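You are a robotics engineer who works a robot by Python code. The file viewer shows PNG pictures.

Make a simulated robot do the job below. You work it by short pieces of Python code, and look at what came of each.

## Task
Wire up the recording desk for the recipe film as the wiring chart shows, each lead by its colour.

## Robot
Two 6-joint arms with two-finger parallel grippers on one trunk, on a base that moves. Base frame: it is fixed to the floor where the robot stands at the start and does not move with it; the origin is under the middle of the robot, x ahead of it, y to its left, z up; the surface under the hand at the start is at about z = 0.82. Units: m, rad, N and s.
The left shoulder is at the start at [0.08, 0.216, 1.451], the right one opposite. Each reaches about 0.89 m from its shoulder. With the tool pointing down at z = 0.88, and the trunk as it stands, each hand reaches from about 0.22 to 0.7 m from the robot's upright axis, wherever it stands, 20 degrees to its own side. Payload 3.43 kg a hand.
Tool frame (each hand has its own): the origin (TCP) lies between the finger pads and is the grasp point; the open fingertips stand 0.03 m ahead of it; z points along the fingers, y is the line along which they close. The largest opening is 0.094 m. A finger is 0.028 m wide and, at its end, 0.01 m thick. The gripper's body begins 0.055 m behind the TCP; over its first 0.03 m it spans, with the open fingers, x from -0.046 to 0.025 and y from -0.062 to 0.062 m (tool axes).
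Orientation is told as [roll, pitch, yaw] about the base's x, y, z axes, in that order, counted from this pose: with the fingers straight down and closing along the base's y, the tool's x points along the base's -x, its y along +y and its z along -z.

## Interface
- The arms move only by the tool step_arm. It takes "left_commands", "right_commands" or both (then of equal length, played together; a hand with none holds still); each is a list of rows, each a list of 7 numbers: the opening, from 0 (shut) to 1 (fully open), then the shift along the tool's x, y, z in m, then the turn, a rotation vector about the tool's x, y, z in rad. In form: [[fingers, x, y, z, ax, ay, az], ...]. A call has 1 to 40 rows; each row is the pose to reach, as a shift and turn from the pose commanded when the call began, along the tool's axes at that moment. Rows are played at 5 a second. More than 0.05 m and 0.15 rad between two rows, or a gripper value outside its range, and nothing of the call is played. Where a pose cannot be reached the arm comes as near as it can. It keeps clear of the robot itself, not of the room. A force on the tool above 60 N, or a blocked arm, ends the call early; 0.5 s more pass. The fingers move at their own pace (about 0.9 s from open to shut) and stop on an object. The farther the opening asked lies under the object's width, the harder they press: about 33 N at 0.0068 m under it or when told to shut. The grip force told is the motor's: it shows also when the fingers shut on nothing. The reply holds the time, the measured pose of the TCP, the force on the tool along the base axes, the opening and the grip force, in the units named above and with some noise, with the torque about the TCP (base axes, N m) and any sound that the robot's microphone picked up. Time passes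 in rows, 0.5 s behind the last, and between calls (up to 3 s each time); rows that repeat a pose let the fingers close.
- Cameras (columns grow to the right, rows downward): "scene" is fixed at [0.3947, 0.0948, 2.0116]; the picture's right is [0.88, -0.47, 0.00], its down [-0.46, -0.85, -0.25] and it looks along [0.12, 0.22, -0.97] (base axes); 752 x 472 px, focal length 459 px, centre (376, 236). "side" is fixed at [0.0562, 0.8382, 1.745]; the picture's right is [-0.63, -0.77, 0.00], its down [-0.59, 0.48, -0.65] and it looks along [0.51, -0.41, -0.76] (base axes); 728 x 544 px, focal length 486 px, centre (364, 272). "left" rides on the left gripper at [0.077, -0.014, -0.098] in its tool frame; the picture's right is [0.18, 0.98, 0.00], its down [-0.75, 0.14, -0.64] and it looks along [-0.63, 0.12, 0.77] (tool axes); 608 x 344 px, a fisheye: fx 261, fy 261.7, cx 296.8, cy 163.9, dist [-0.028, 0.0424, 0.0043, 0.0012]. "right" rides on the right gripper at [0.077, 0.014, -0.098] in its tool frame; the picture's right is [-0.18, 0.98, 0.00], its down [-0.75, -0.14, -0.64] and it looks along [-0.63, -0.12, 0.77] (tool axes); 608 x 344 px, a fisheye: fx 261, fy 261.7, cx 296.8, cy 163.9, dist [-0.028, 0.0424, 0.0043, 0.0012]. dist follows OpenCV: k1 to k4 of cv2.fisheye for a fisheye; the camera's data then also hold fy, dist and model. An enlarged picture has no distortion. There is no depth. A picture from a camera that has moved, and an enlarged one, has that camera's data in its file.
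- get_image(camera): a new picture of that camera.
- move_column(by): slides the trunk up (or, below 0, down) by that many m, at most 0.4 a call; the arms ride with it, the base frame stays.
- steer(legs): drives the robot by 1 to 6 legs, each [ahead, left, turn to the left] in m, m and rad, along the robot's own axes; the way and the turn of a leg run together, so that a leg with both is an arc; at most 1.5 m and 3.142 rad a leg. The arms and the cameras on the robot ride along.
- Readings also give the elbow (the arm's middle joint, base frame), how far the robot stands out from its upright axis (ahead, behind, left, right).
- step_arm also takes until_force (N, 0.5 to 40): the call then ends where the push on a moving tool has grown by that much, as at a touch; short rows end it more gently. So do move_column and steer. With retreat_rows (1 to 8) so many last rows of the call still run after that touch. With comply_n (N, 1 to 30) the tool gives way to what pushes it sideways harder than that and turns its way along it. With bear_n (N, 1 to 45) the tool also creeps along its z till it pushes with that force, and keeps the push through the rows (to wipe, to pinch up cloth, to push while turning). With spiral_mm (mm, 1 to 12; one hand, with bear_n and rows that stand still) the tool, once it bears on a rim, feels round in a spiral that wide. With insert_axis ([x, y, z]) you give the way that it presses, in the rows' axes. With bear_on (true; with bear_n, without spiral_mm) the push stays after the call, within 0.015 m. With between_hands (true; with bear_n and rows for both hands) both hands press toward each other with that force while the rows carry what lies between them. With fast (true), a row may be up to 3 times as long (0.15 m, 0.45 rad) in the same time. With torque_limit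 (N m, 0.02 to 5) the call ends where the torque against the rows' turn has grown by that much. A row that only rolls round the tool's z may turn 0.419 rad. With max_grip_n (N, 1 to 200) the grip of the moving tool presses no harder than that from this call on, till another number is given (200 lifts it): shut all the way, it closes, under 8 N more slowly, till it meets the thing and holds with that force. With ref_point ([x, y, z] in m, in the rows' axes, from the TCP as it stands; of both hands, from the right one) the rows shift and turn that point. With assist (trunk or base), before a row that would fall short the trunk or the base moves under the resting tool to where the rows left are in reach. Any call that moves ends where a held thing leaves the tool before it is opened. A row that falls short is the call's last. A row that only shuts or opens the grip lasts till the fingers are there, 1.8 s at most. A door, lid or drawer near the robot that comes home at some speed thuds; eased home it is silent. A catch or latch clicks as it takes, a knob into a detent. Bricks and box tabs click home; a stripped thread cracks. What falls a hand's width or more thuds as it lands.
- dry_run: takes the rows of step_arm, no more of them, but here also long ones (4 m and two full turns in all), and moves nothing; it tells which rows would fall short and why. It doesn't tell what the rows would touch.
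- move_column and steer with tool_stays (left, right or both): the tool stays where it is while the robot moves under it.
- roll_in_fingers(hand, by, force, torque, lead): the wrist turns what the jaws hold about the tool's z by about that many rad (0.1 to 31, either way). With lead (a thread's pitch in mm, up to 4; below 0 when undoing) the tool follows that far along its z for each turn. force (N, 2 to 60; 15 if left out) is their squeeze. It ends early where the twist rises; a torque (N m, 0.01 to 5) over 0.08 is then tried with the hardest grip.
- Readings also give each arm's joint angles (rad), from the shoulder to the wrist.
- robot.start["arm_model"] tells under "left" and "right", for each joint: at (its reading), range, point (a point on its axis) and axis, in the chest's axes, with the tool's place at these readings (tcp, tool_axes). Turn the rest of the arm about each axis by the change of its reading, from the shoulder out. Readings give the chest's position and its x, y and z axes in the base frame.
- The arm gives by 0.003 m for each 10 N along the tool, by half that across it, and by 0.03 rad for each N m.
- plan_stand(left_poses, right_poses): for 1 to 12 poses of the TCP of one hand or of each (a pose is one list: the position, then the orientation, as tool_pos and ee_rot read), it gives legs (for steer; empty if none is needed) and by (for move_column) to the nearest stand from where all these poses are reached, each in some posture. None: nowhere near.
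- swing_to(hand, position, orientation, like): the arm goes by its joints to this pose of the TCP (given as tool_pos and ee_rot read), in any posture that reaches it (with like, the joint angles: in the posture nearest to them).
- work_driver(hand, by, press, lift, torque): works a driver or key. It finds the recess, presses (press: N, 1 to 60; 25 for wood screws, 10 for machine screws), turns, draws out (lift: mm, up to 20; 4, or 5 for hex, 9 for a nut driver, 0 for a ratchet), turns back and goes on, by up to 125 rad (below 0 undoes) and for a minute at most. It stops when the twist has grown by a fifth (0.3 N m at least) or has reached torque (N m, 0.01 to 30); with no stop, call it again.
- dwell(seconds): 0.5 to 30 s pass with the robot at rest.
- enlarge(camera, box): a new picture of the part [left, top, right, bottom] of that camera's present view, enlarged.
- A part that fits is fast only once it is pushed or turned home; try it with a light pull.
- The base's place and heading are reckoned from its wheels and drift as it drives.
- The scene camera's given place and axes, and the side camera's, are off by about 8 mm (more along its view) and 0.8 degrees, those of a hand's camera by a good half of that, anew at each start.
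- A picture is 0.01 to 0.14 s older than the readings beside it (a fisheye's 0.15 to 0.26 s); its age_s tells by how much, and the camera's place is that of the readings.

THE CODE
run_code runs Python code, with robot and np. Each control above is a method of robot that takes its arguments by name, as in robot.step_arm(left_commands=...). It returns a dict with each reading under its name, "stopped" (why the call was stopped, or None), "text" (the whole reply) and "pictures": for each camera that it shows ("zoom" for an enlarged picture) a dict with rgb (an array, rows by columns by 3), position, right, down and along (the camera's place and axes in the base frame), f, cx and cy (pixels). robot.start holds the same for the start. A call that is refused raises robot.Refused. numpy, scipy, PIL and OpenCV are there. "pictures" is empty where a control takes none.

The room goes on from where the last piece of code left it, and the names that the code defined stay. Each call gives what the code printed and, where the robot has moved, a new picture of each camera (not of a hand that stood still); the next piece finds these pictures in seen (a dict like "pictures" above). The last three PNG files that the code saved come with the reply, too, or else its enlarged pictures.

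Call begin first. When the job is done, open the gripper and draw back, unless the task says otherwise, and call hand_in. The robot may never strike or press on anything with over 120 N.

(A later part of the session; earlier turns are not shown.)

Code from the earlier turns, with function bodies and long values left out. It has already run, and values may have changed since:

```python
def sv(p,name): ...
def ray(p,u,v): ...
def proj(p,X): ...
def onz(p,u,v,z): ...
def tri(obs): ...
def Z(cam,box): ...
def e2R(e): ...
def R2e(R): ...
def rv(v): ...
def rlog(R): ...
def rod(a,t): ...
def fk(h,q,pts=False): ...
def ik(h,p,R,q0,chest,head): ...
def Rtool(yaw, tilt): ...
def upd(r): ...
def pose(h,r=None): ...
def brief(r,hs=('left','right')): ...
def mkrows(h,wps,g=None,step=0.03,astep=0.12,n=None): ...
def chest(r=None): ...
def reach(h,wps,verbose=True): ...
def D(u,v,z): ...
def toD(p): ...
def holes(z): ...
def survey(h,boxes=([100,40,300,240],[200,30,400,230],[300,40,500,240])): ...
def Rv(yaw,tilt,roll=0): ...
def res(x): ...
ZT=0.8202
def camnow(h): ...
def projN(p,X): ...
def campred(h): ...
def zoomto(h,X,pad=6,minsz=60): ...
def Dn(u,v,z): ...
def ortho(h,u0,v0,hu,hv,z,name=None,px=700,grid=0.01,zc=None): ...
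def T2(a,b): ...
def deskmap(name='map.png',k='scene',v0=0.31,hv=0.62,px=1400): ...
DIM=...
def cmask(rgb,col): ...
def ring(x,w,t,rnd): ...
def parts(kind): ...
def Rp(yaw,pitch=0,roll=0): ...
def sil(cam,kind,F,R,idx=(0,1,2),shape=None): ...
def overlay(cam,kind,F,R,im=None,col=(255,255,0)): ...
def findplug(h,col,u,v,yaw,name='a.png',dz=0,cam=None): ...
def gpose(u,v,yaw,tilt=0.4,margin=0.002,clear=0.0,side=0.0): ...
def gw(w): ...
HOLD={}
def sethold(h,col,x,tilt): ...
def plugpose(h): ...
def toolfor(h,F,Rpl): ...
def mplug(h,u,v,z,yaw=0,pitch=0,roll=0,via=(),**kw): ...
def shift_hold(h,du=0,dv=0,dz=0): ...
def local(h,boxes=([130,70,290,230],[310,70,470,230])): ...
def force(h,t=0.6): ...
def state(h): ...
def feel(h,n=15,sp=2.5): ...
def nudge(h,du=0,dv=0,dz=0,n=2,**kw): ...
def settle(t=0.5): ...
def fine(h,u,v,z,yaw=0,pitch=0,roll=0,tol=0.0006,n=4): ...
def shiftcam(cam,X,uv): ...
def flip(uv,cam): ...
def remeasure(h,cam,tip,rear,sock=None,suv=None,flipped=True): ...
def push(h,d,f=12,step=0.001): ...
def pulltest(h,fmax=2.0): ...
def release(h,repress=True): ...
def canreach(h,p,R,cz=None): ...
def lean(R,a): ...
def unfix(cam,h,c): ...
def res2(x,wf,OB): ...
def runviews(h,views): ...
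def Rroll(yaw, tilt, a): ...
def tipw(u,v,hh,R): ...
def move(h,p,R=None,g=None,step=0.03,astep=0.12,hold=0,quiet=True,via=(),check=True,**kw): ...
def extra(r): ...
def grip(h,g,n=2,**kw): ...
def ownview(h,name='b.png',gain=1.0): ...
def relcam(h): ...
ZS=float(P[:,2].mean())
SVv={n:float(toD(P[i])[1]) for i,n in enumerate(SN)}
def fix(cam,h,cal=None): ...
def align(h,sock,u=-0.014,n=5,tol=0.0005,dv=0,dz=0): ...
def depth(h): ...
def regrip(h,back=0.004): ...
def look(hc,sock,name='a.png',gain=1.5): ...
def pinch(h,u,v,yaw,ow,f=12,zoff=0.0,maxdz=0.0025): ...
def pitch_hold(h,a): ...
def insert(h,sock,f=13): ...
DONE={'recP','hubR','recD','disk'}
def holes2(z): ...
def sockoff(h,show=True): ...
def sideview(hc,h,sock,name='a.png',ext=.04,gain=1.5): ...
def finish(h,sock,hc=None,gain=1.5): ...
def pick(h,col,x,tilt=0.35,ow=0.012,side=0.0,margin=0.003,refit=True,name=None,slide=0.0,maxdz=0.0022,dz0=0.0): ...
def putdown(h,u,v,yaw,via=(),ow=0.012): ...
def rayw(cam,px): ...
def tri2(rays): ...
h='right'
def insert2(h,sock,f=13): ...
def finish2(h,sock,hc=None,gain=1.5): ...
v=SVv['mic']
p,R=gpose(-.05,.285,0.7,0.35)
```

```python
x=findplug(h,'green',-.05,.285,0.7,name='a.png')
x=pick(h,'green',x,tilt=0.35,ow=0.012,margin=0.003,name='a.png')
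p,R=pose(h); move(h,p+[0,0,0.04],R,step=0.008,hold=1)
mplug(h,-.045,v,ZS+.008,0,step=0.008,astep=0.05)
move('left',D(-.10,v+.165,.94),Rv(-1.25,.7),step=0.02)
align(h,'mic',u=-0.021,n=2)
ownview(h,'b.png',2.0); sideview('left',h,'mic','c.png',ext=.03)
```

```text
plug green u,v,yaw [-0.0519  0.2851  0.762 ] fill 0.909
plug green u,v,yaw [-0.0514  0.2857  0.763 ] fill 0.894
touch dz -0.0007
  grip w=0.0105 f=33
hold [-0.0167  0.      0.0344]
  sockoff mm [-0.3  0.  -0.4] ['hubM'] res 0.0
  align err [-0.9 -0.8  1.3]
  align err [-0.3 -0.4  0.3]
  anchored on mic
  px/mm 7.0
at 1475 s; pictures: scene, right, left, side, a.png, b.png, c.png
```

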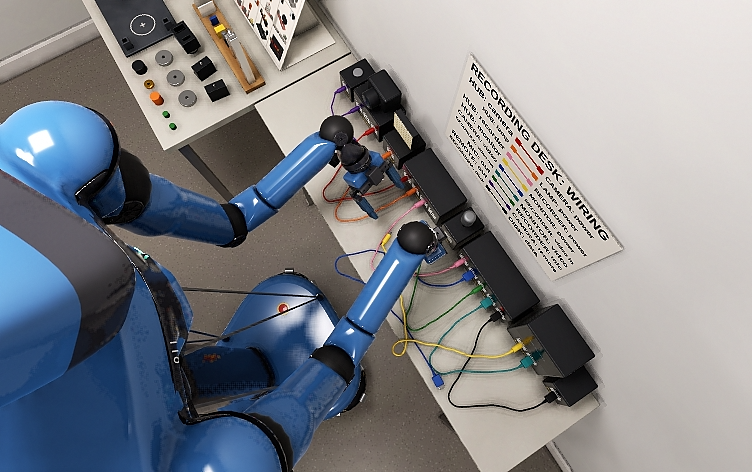

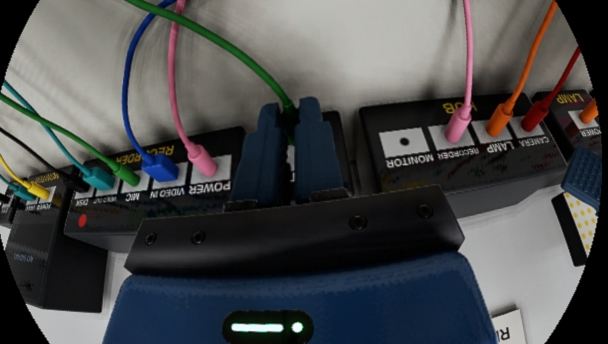

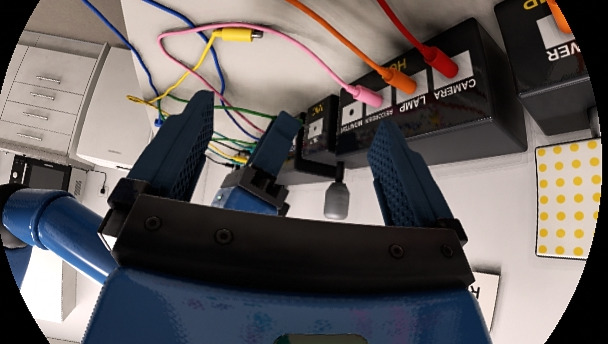

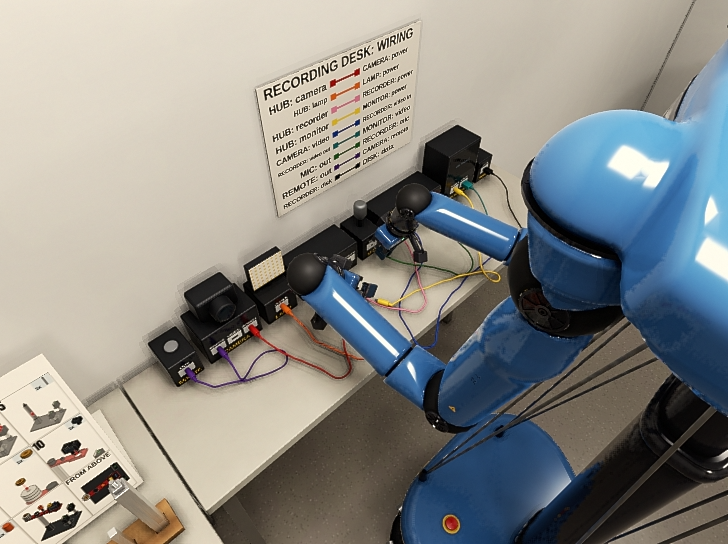

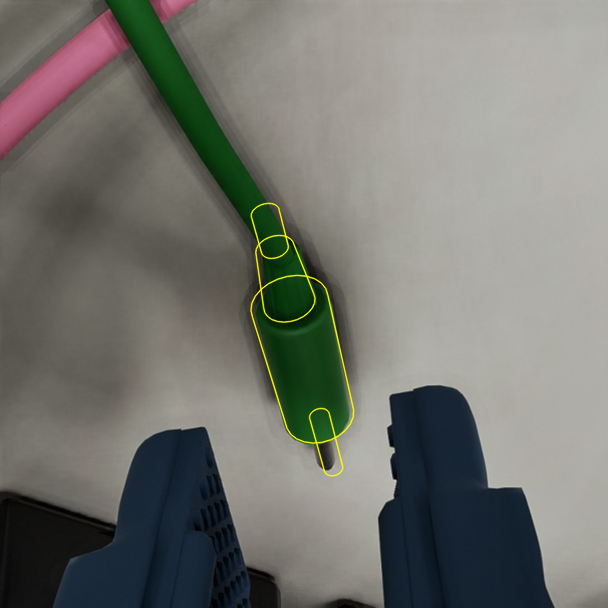

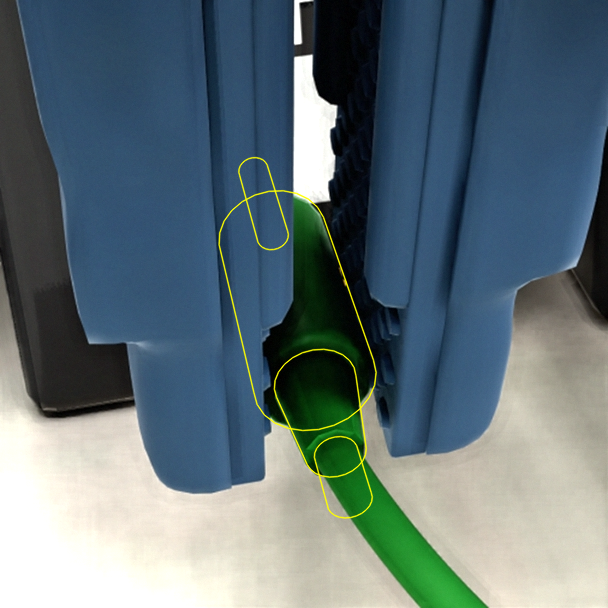

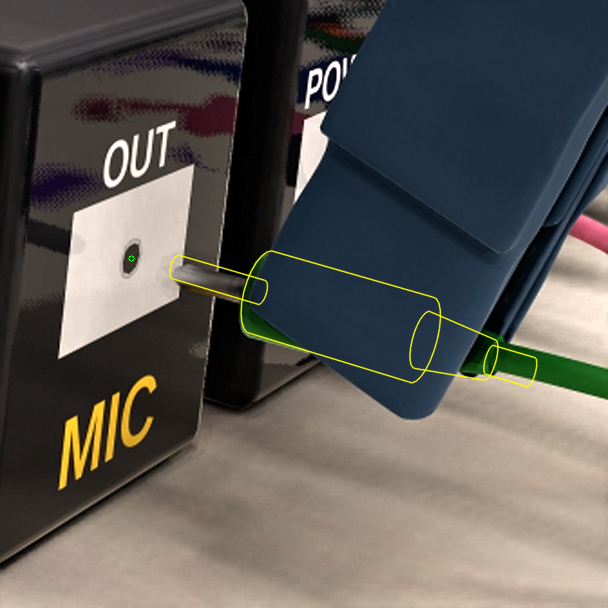

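```python
shift_hold(h,0.0005,0,-0.0003); pitch_hold(h,-0.035)
align(h,'mic',u=-0.0175,n=4)
sideview('left',h,'mic','c.png',ext=.03)
```

```text
sockoff mm [-0.  -0.1 -0.1] ['hubM'] res 0.0
  align err [-2.3 -0.3  1.6]
  align err [ 0.5  0.4 -0.2]
  anchored on mic
  px/mm 7.0
at 1478 s; pictures: scene, side, c.png
```

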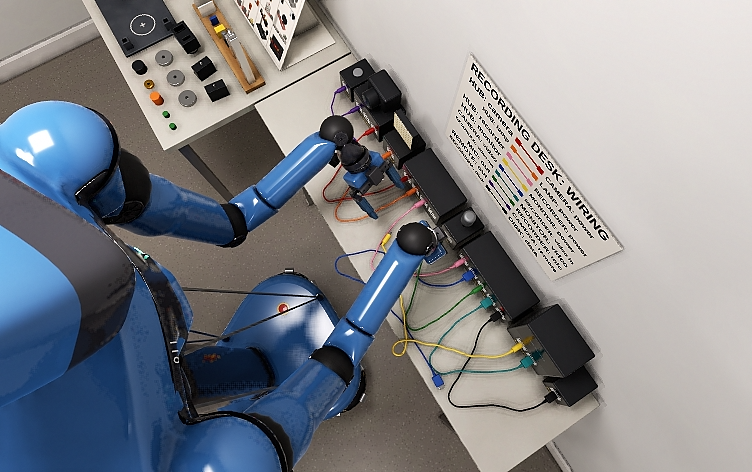

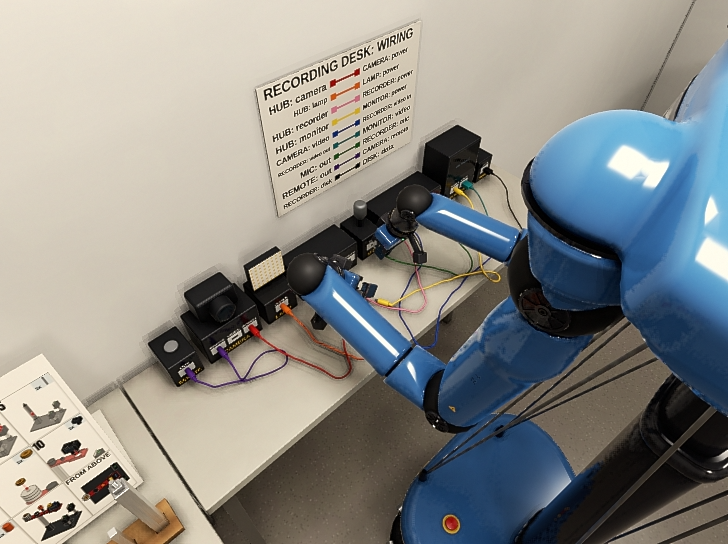

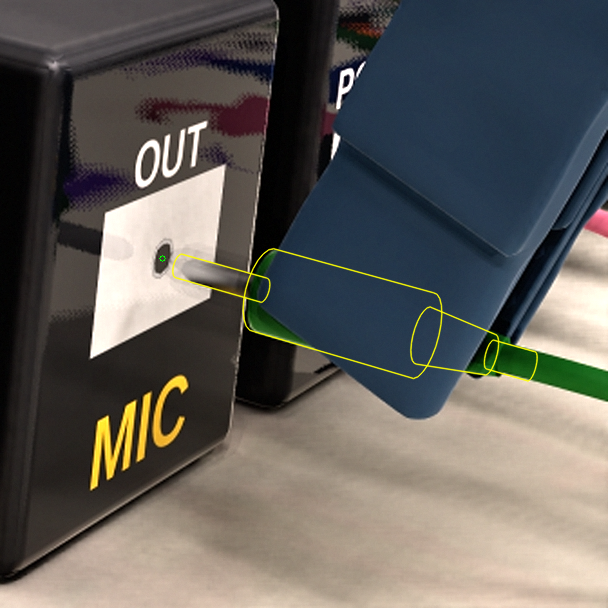

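```python
nudge(h,0,-0.0002,0.0007)
finish2(h,'mic','left')
```

```text
plug u=-4.9 mm F [-3.2 -3.4  0.4] w 0.0105
  >> heard: snap
  >> stopped in row 14 (right hand): the force on the tool changed by as much as was asked; the commanded pose now 
  plug u=0.5 mm F [-5.4  0.6 -1. ] w 0.0105
snap True
  plug [  0.2 278.4 859.6] F [-4.4 -0.8 -0.5] w 0.0105
  pull: F [ 3.8 -1.1 -1.6] moved mm 0.1
holds True
  grip w=0.0198 f=0
at 1498 s; pictures: scene, right, side, a.png
```

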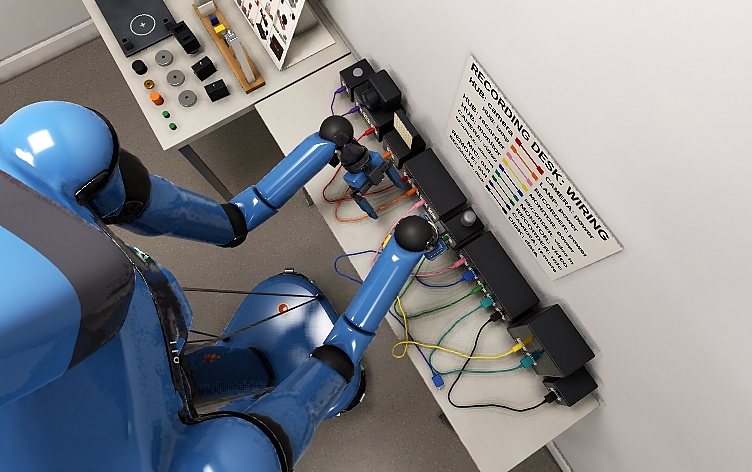

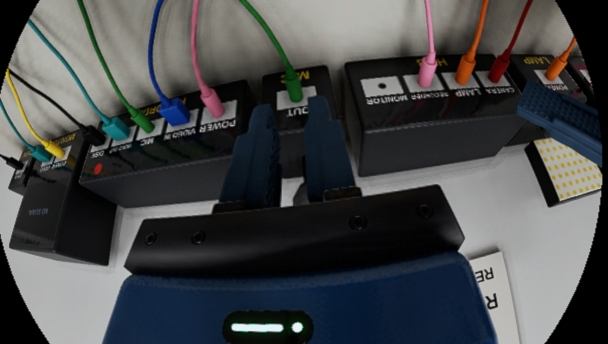

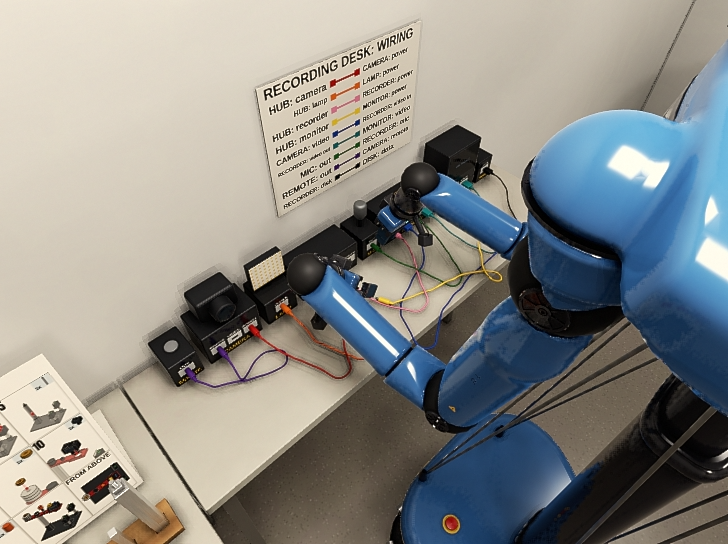

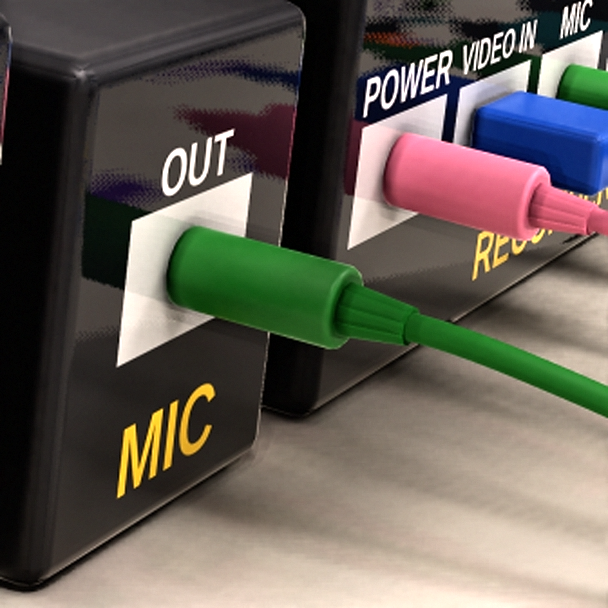

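```python
move('left',D(-.12,.62,1.0),Rv(-1.0,.7),step=0.025)
p,R=gpose(-.125,.38,0.8,0.33)
move(h,p+[0,0,0.055],R,via=[(D(-.11,.31,.96),Rv(0.5,.38))],g=gw(.024),hold=2); settle(0.6)
ortho(h,-0.14,0.35,0.07,0.08,ZT+.004,'b.png',px=800)
```

```text
at 1503 s; pictures: scene, right, left, side, b.png
```

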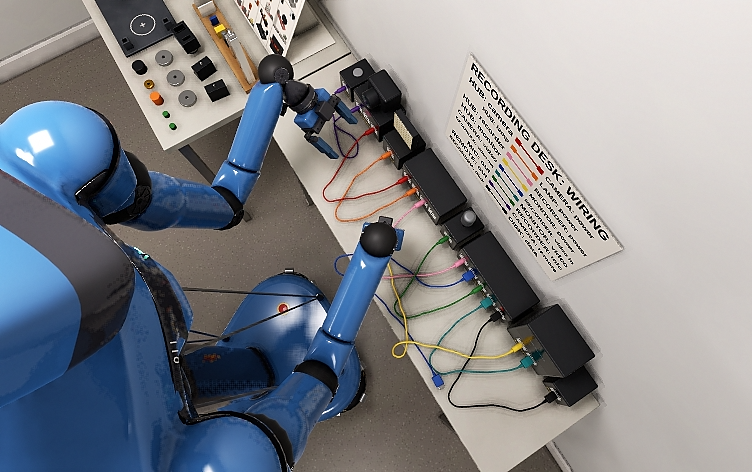

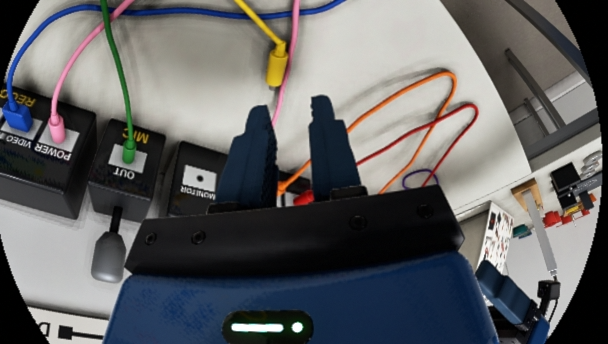

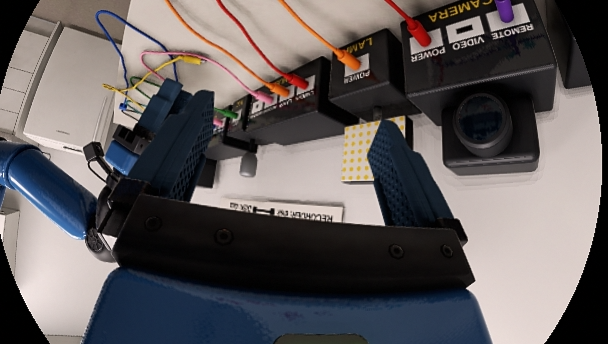

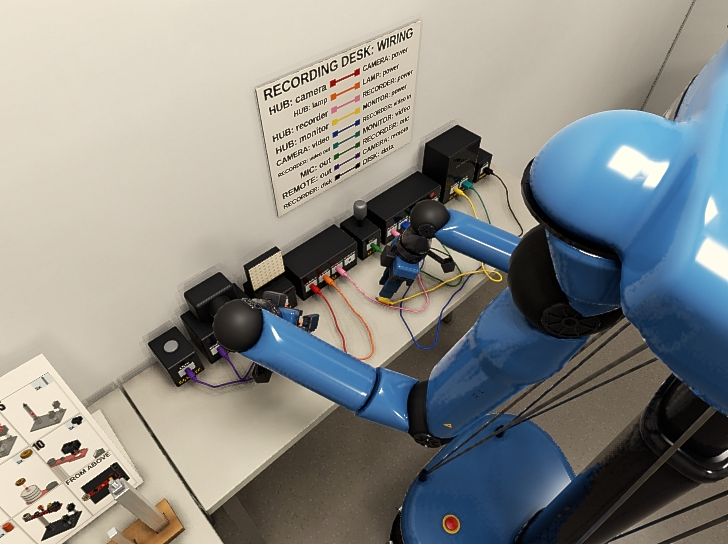

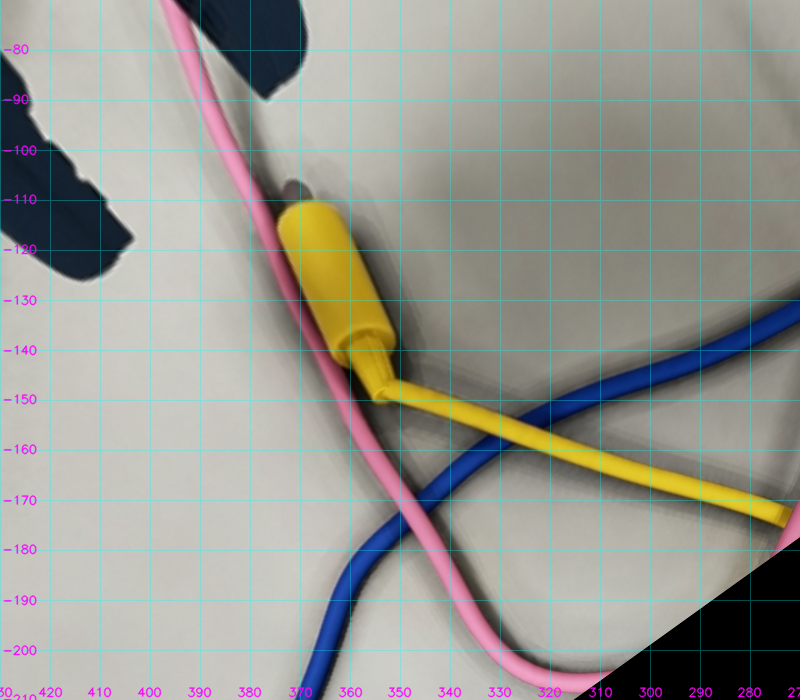

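```python
p,R=gpose(-.114,.368,0.45,0.33)
move(h,p+[0,0,0.035],R,g=gw(.025),hold=2); settle(0.6)
x=findplug(h,'yellow',-.114,.368,0.45,name='a.png')
p,R=gpose(*x,0.33,margin=0.003); Q=Rp(x[2])
o=lambda a,b,c: p+Q@[a,b,c]
move(h,o(.046,-.024,.03),R,step=0.015,hold=1)
r=move(h,o(.046,-.024,.0025),R,step=0.004,until_force=3); print(r['stopped'])
r=move(h,o(.046,.002,.0025),R,step=0.003,until_force=4); print(r['stopped']); settle(0.5)
sv(Z(h,[200,0,400,170]),'b.png')
```

```text
plug yellow u,v,yaw [-0.1191  0.3666  0.4262] fill 0.920
None
None
at 1511 s; pictures: scene, right, side, a.png, b.png
```

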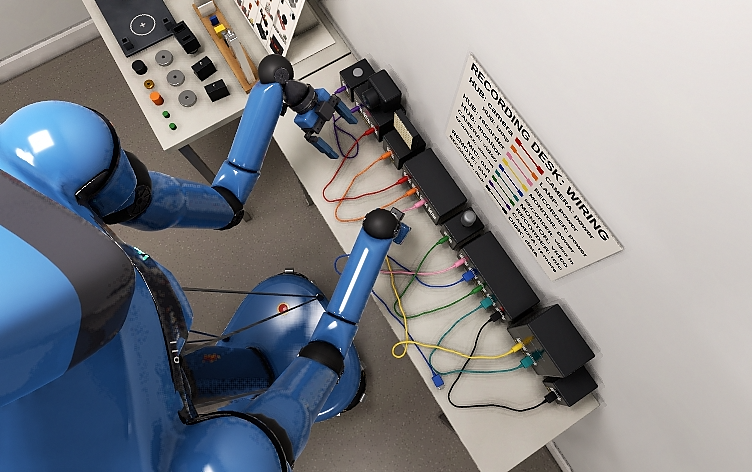

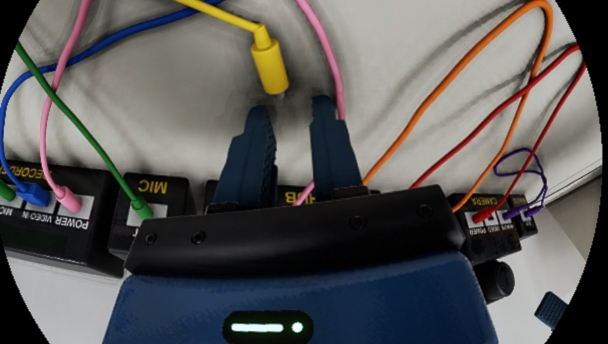

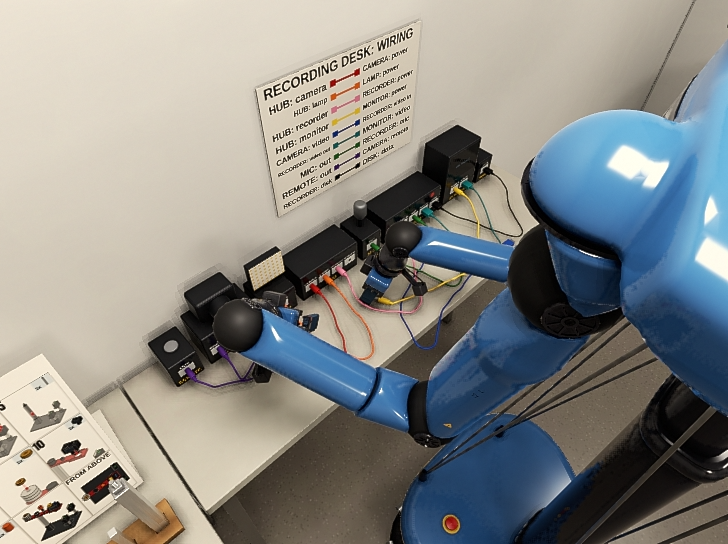

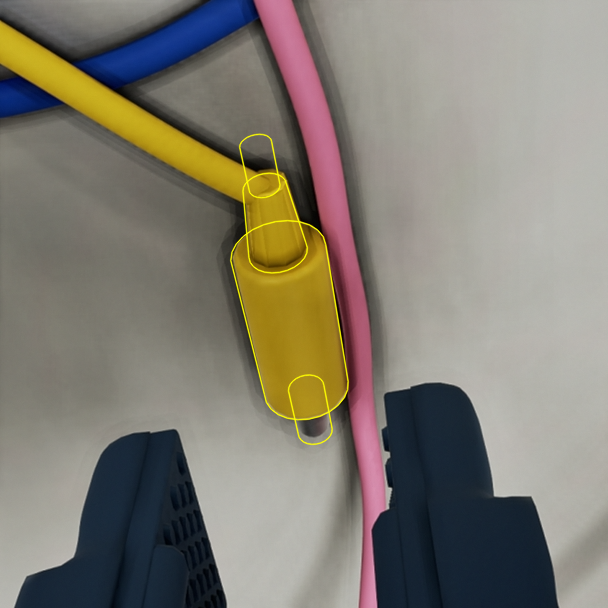

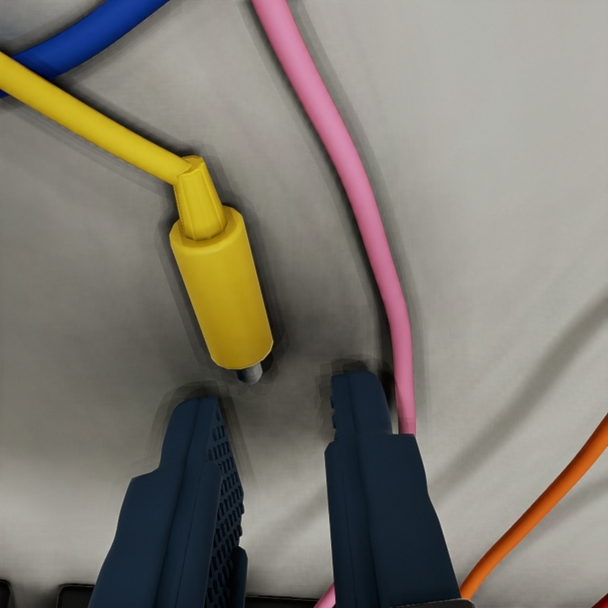

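```python
x2=findplug(h,'yellow',*x,name='a.png')
if np.linalg.norm(x2[:2]-x[:2])<0.006: x=x2
p,R=gpose(*x,0.33,margin=0.003); Q=Rp(x[2])
r=move(h,o(.04,0,.0025),R,step=0.003,until_force=4); print(r['stopped'])
r=move(h,o(0,0,.0025),R,step=0.003,until_force=4); print(r['stopped'])
assert not r['stopped']
r=move(h,o(0,0,-0.004),R,step=0.0015,until_force=2.8); dz=r[h+'_tool_pos'][2]-p[2]; print('dz',dz)
assert dz<0.0022
r=grip(h,0.0,3,max_grip_n=200); assert abs(r[h+'_width']-0.0122)<0.0022
sethold(h,'yellow',x,0.33)
H=HOLD[h]; H['F']=H['F']+H['R']@[0,0,(-0.0138*np.sin(.33)-0.0302*np.cos(.33)+0.0065)-(H['R'].T@H['F'])[2]]
p,R=pose(h); move(h,p+Rp(0)@[0.01,-0.02,0.025],R,via=[(p+Rp(0)@[0,-0.015,0.004],R)],step=0.005,hold=1); settle(0.5)
ownview(h,'b.png',1.5)
```

```text
plug yellow u,v,yaw [-0.1182  0.3666  0.4222] fill 0.941
None
None
dz -0.0007558511891824216
  grip w=0.0113 f=33
hold [-0.016   0.      0.0325]
at 1521 s; pictures: scene, right, side, a.png, b.png
```

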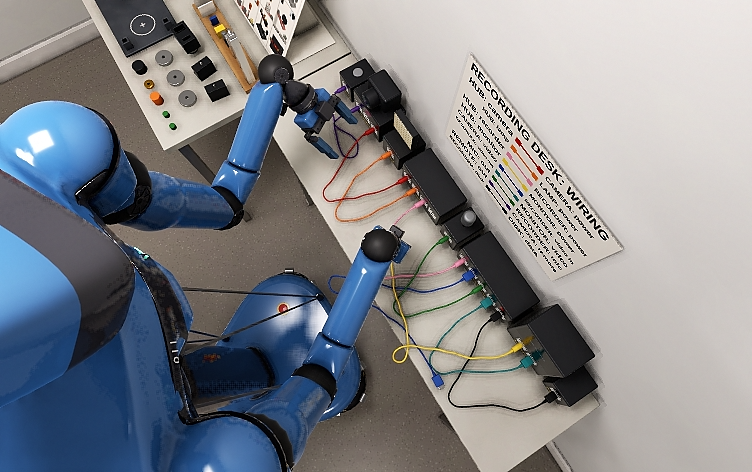

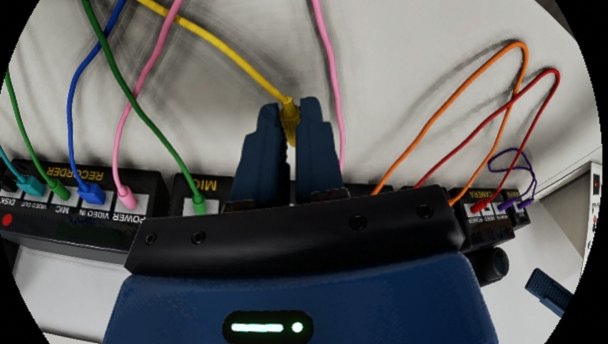

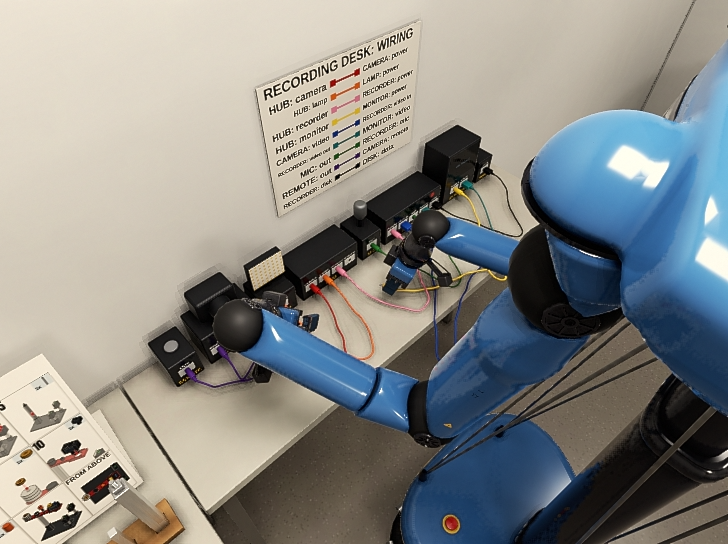

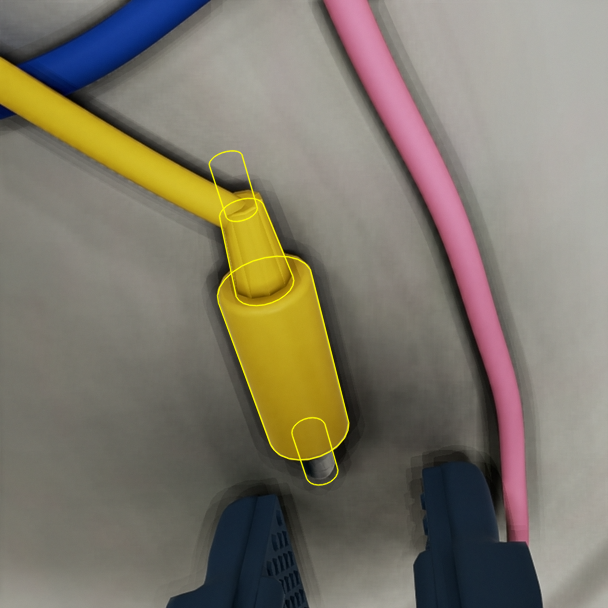

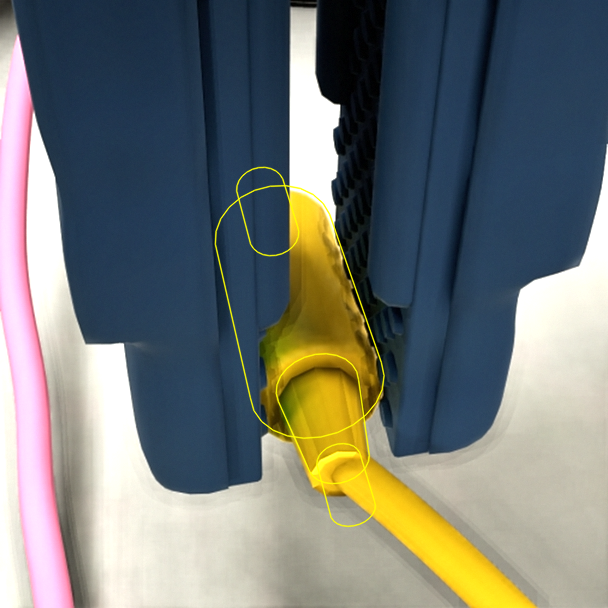

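```python
v=SVv['hubM']
mplug(h,-.04,v,ZS+.004,0,step=0.006,astep=0.05)
move('left',D(-.10,v+.165,.94),Rv(-1.25,.7),step=0.02)
align(h,'hubM',u=-0.015,n=3)
sideview('left',h,'hubM','c.png',ext=.03)
ortho('scene',-0.18,0.19,0.18,0.30,ZT+.003,'a.png',px=1000,grid=0.02)
```

```text
no holes
  align err [-3.5  0.8 -0.6]
  no holes
  align err [-1.6 -1.1 -0.6]
  no holes
  align err [ 1.6  0.9 -0.2]
  anchored on hubM
  px/mm 6.9
at 1531 s; pictures: scene, right, left, side, c.png, a.png
```

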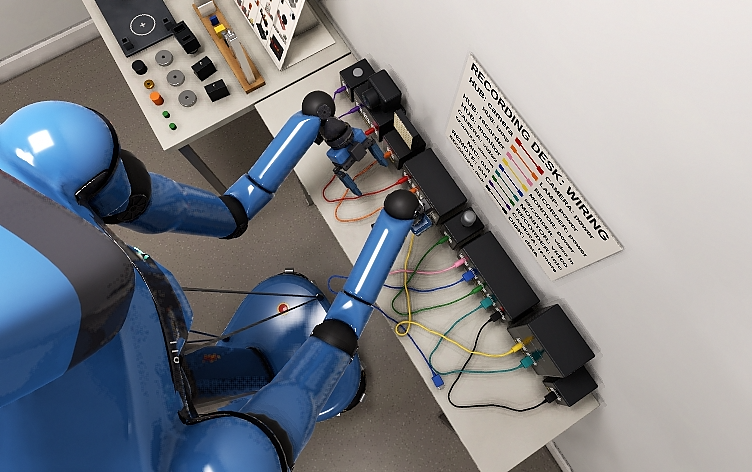

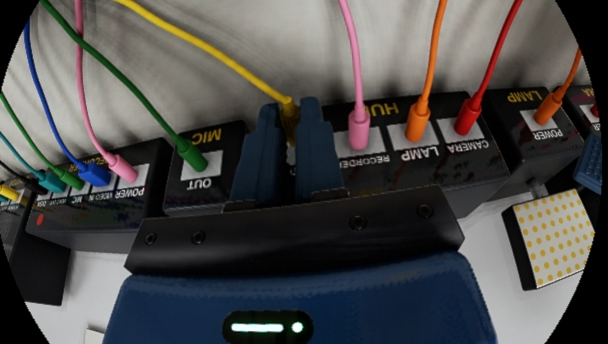

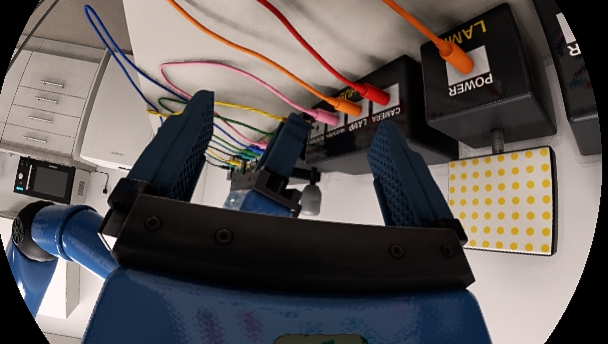

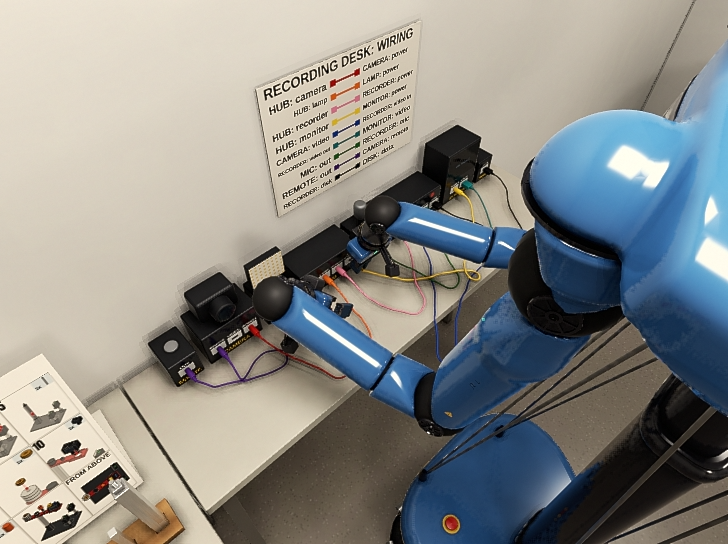

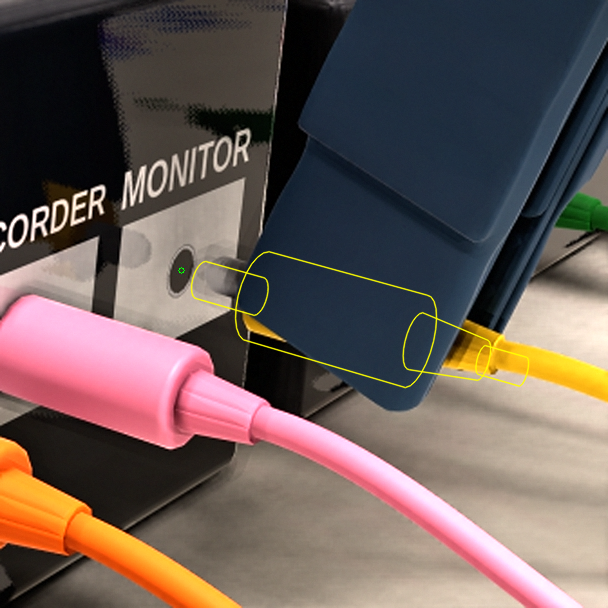

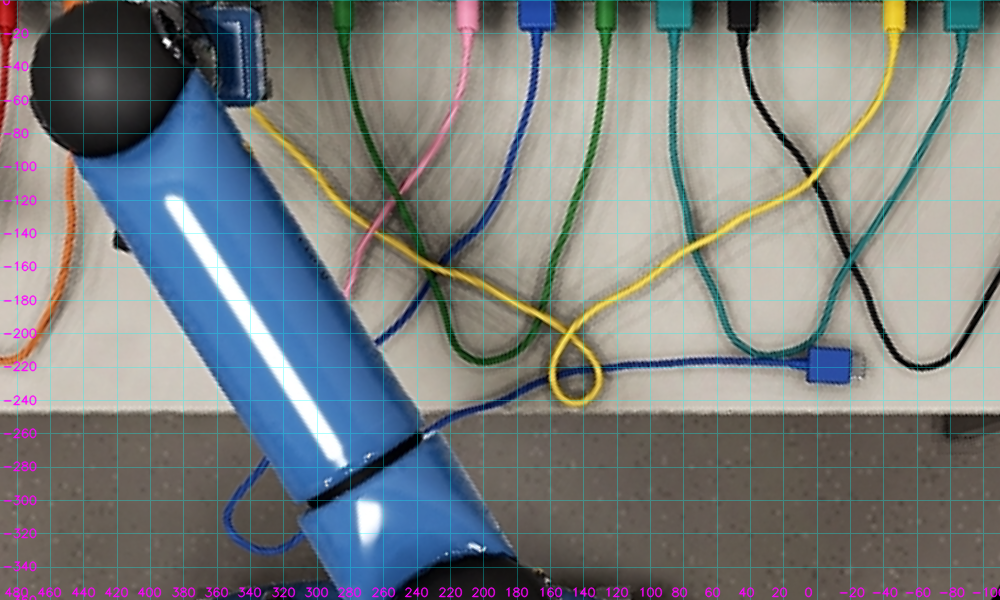

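```python
shift_hold(h,-0.0015,0,0.0008)
finish2(h,'hubM','left')
```

```text
>> stopped in row 12 (right hand): the force on the tool changed by as much as was asked; the commanded pose now 
  plug u=-5.1 mm F [-0.7 -0.1  0.2] w 0.0116
  >> heard: snap
  >> stopped in row 14 (right hand): the force on the tool changed by as much as was asked; the commanded pose now 
  plug u=-1.1 mm F [-2.4 -0.5 -0.9] w 0.0116
snap True
  plug [ -1.  354.4 860.8] F [-2.9  0.1 -0.2] w 0.0116
  pull: F [ 2.6  0.8 -2.3] moved mm -0.1
holds True
  >> stopped in row 6 (right hand): the force on the tool changed by as much as was asked; the commanded pose now l
  grip w=0.0206 f=0
at 1548 s; pictures: scene, right, side, a.png
```

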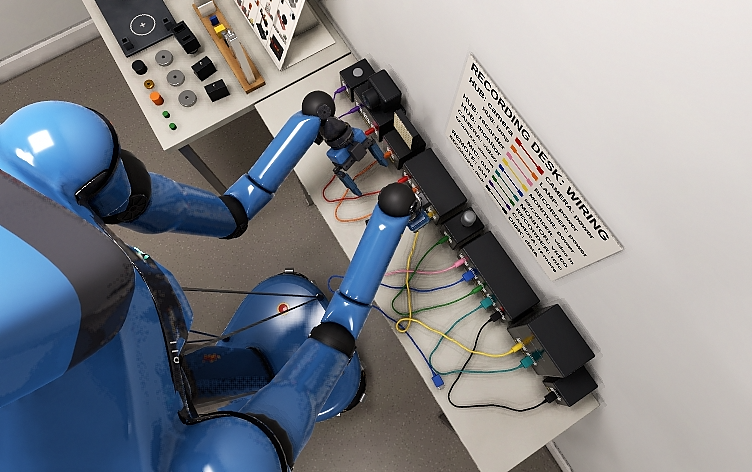

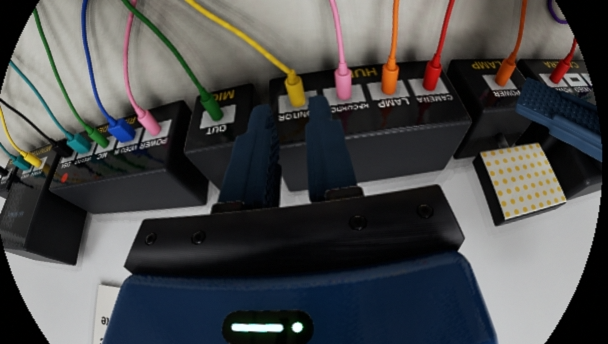

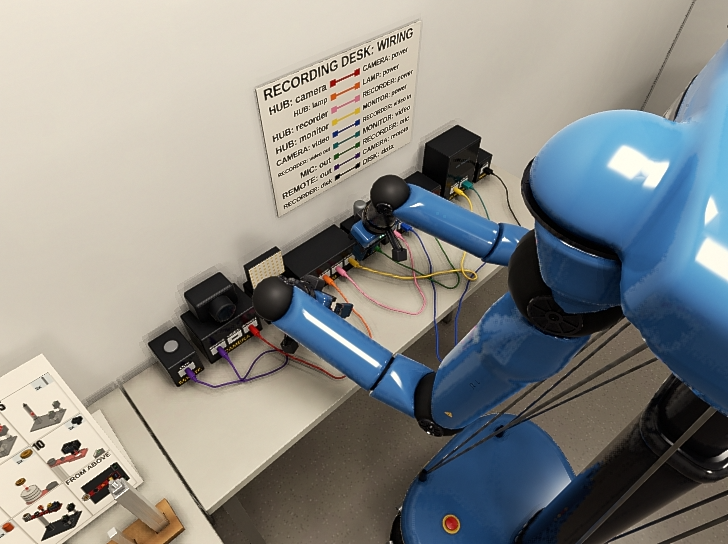

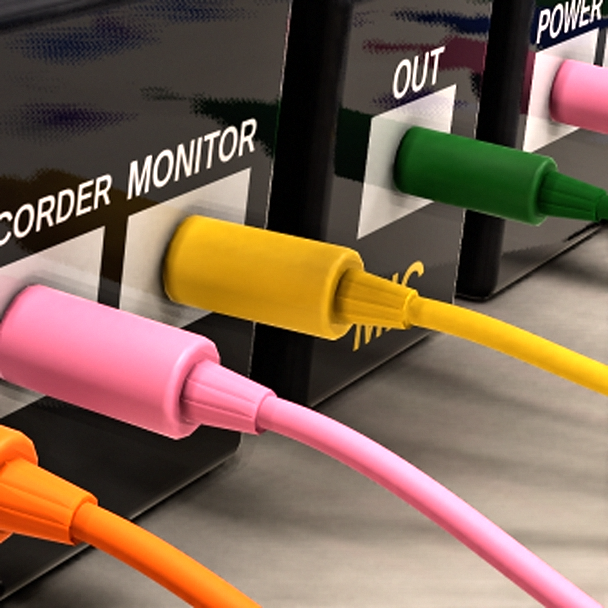

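```python
move('right',D(-.15,-.20,1.0),Rv(0.6,.55),via=[(D(-.10,.30,1.0),Rv(0.1,.5)),(D(-.12,0.0,1.03),Rv(0.3,.55))],g=gw(0.03),step=0.03)
h='left'
p,R=gpose(-.22,-.02,-1.6,0.45)
via=[(D(-.14,.35,1.02),Rv(-1.3,.6))]
print(reach(h,via+[(p+[0,0,0.05],R),(p,R)])[0])
move(h,D(-.20,.10,.93),Rv(-1.6,.5),via=via,g=gw(.032),hold=2); settle(0.6)
ortho(h,-0.2,0.04,0.07,0.13,ZT+.003,'b.png',px=1000)
sv(Z('scene',[320,250,480,420]),'a.png')
```

```text
(np.float64(3.5964196963019296e-05), np.float64(0.15490867609318215))
at 1557 s; pictures: scene, right, left, side, b.png, a.png
```

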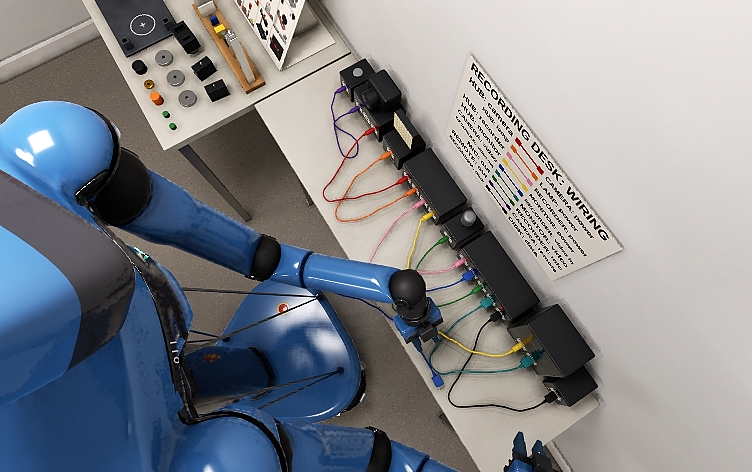

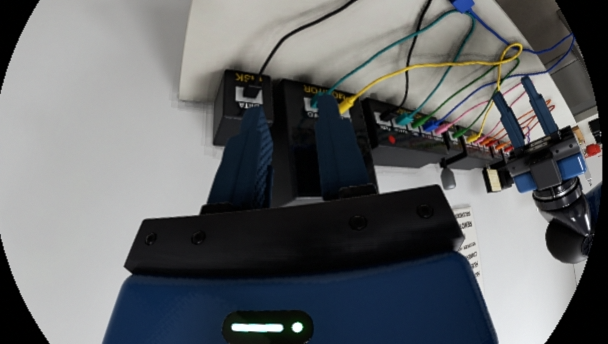

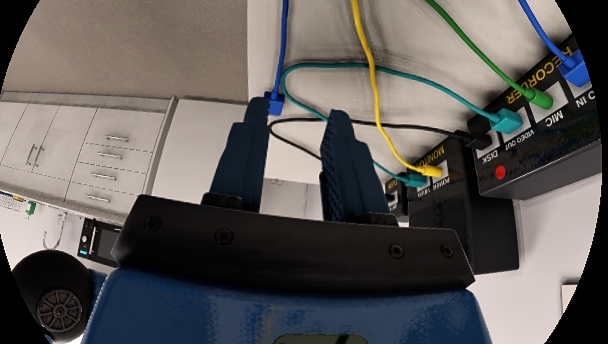

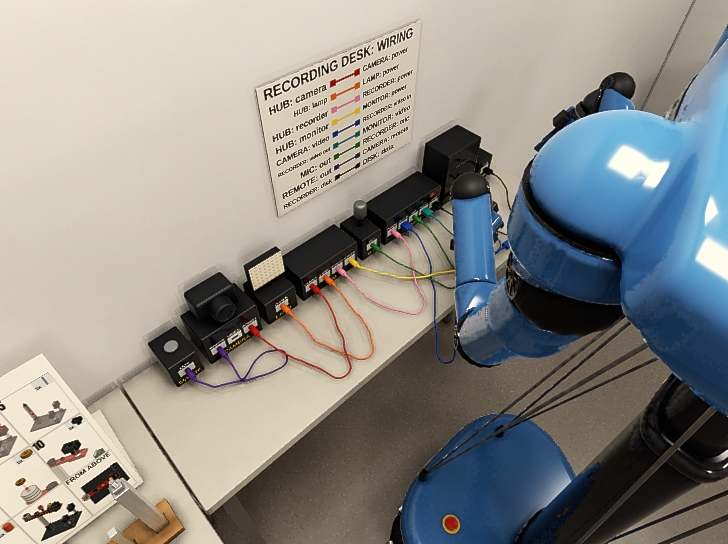

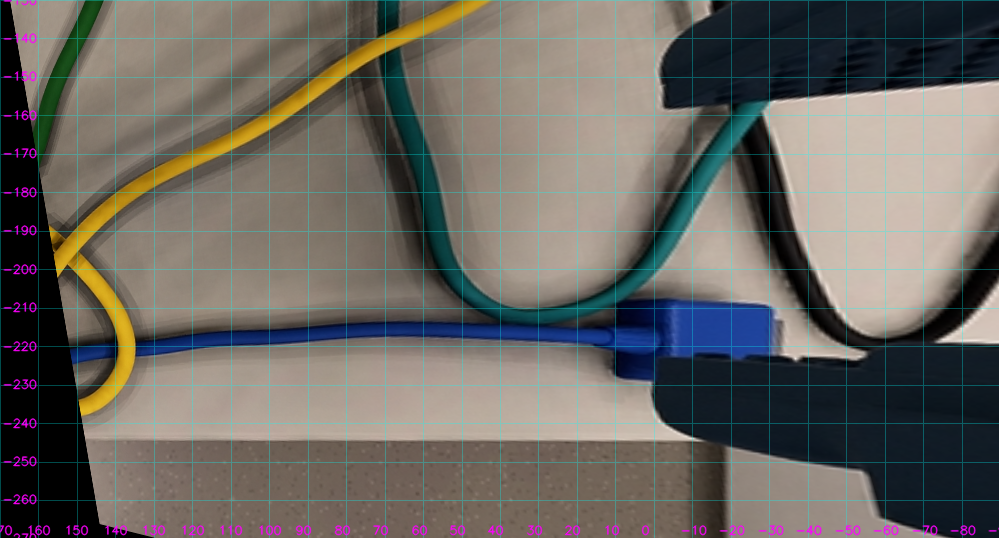

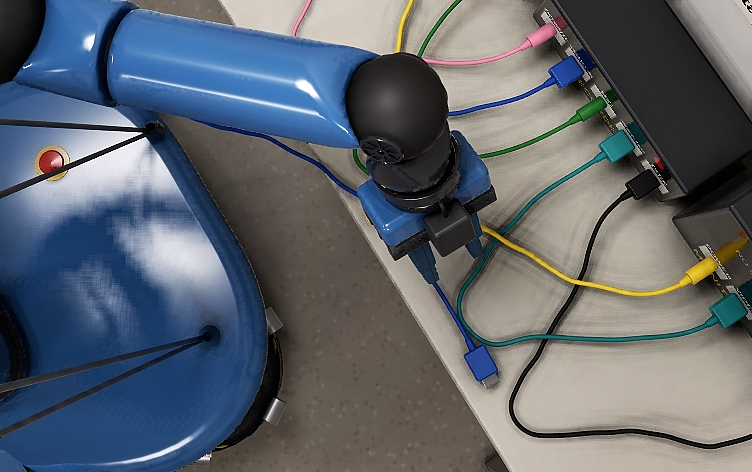

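```python
p,R=gpose(-.219,-.018,-1.6,0.45)
move(h,p+[0,0,0.035],R,g=gw(.028),hold=2); settle(0.6)
x=findplug(h,'blue',-.219,-.018,-1.6,name='a.png')
ortho(h,-0.21,0.0,0.04,0.06,ZT+.002,'b.png',px=700)
```

```text
plug blue u,v,yaw [-0.2178 -0.0198 -1.6257] fill 0.917
at 1559 s; pictures: scene, left, side, a.png, b.png
```

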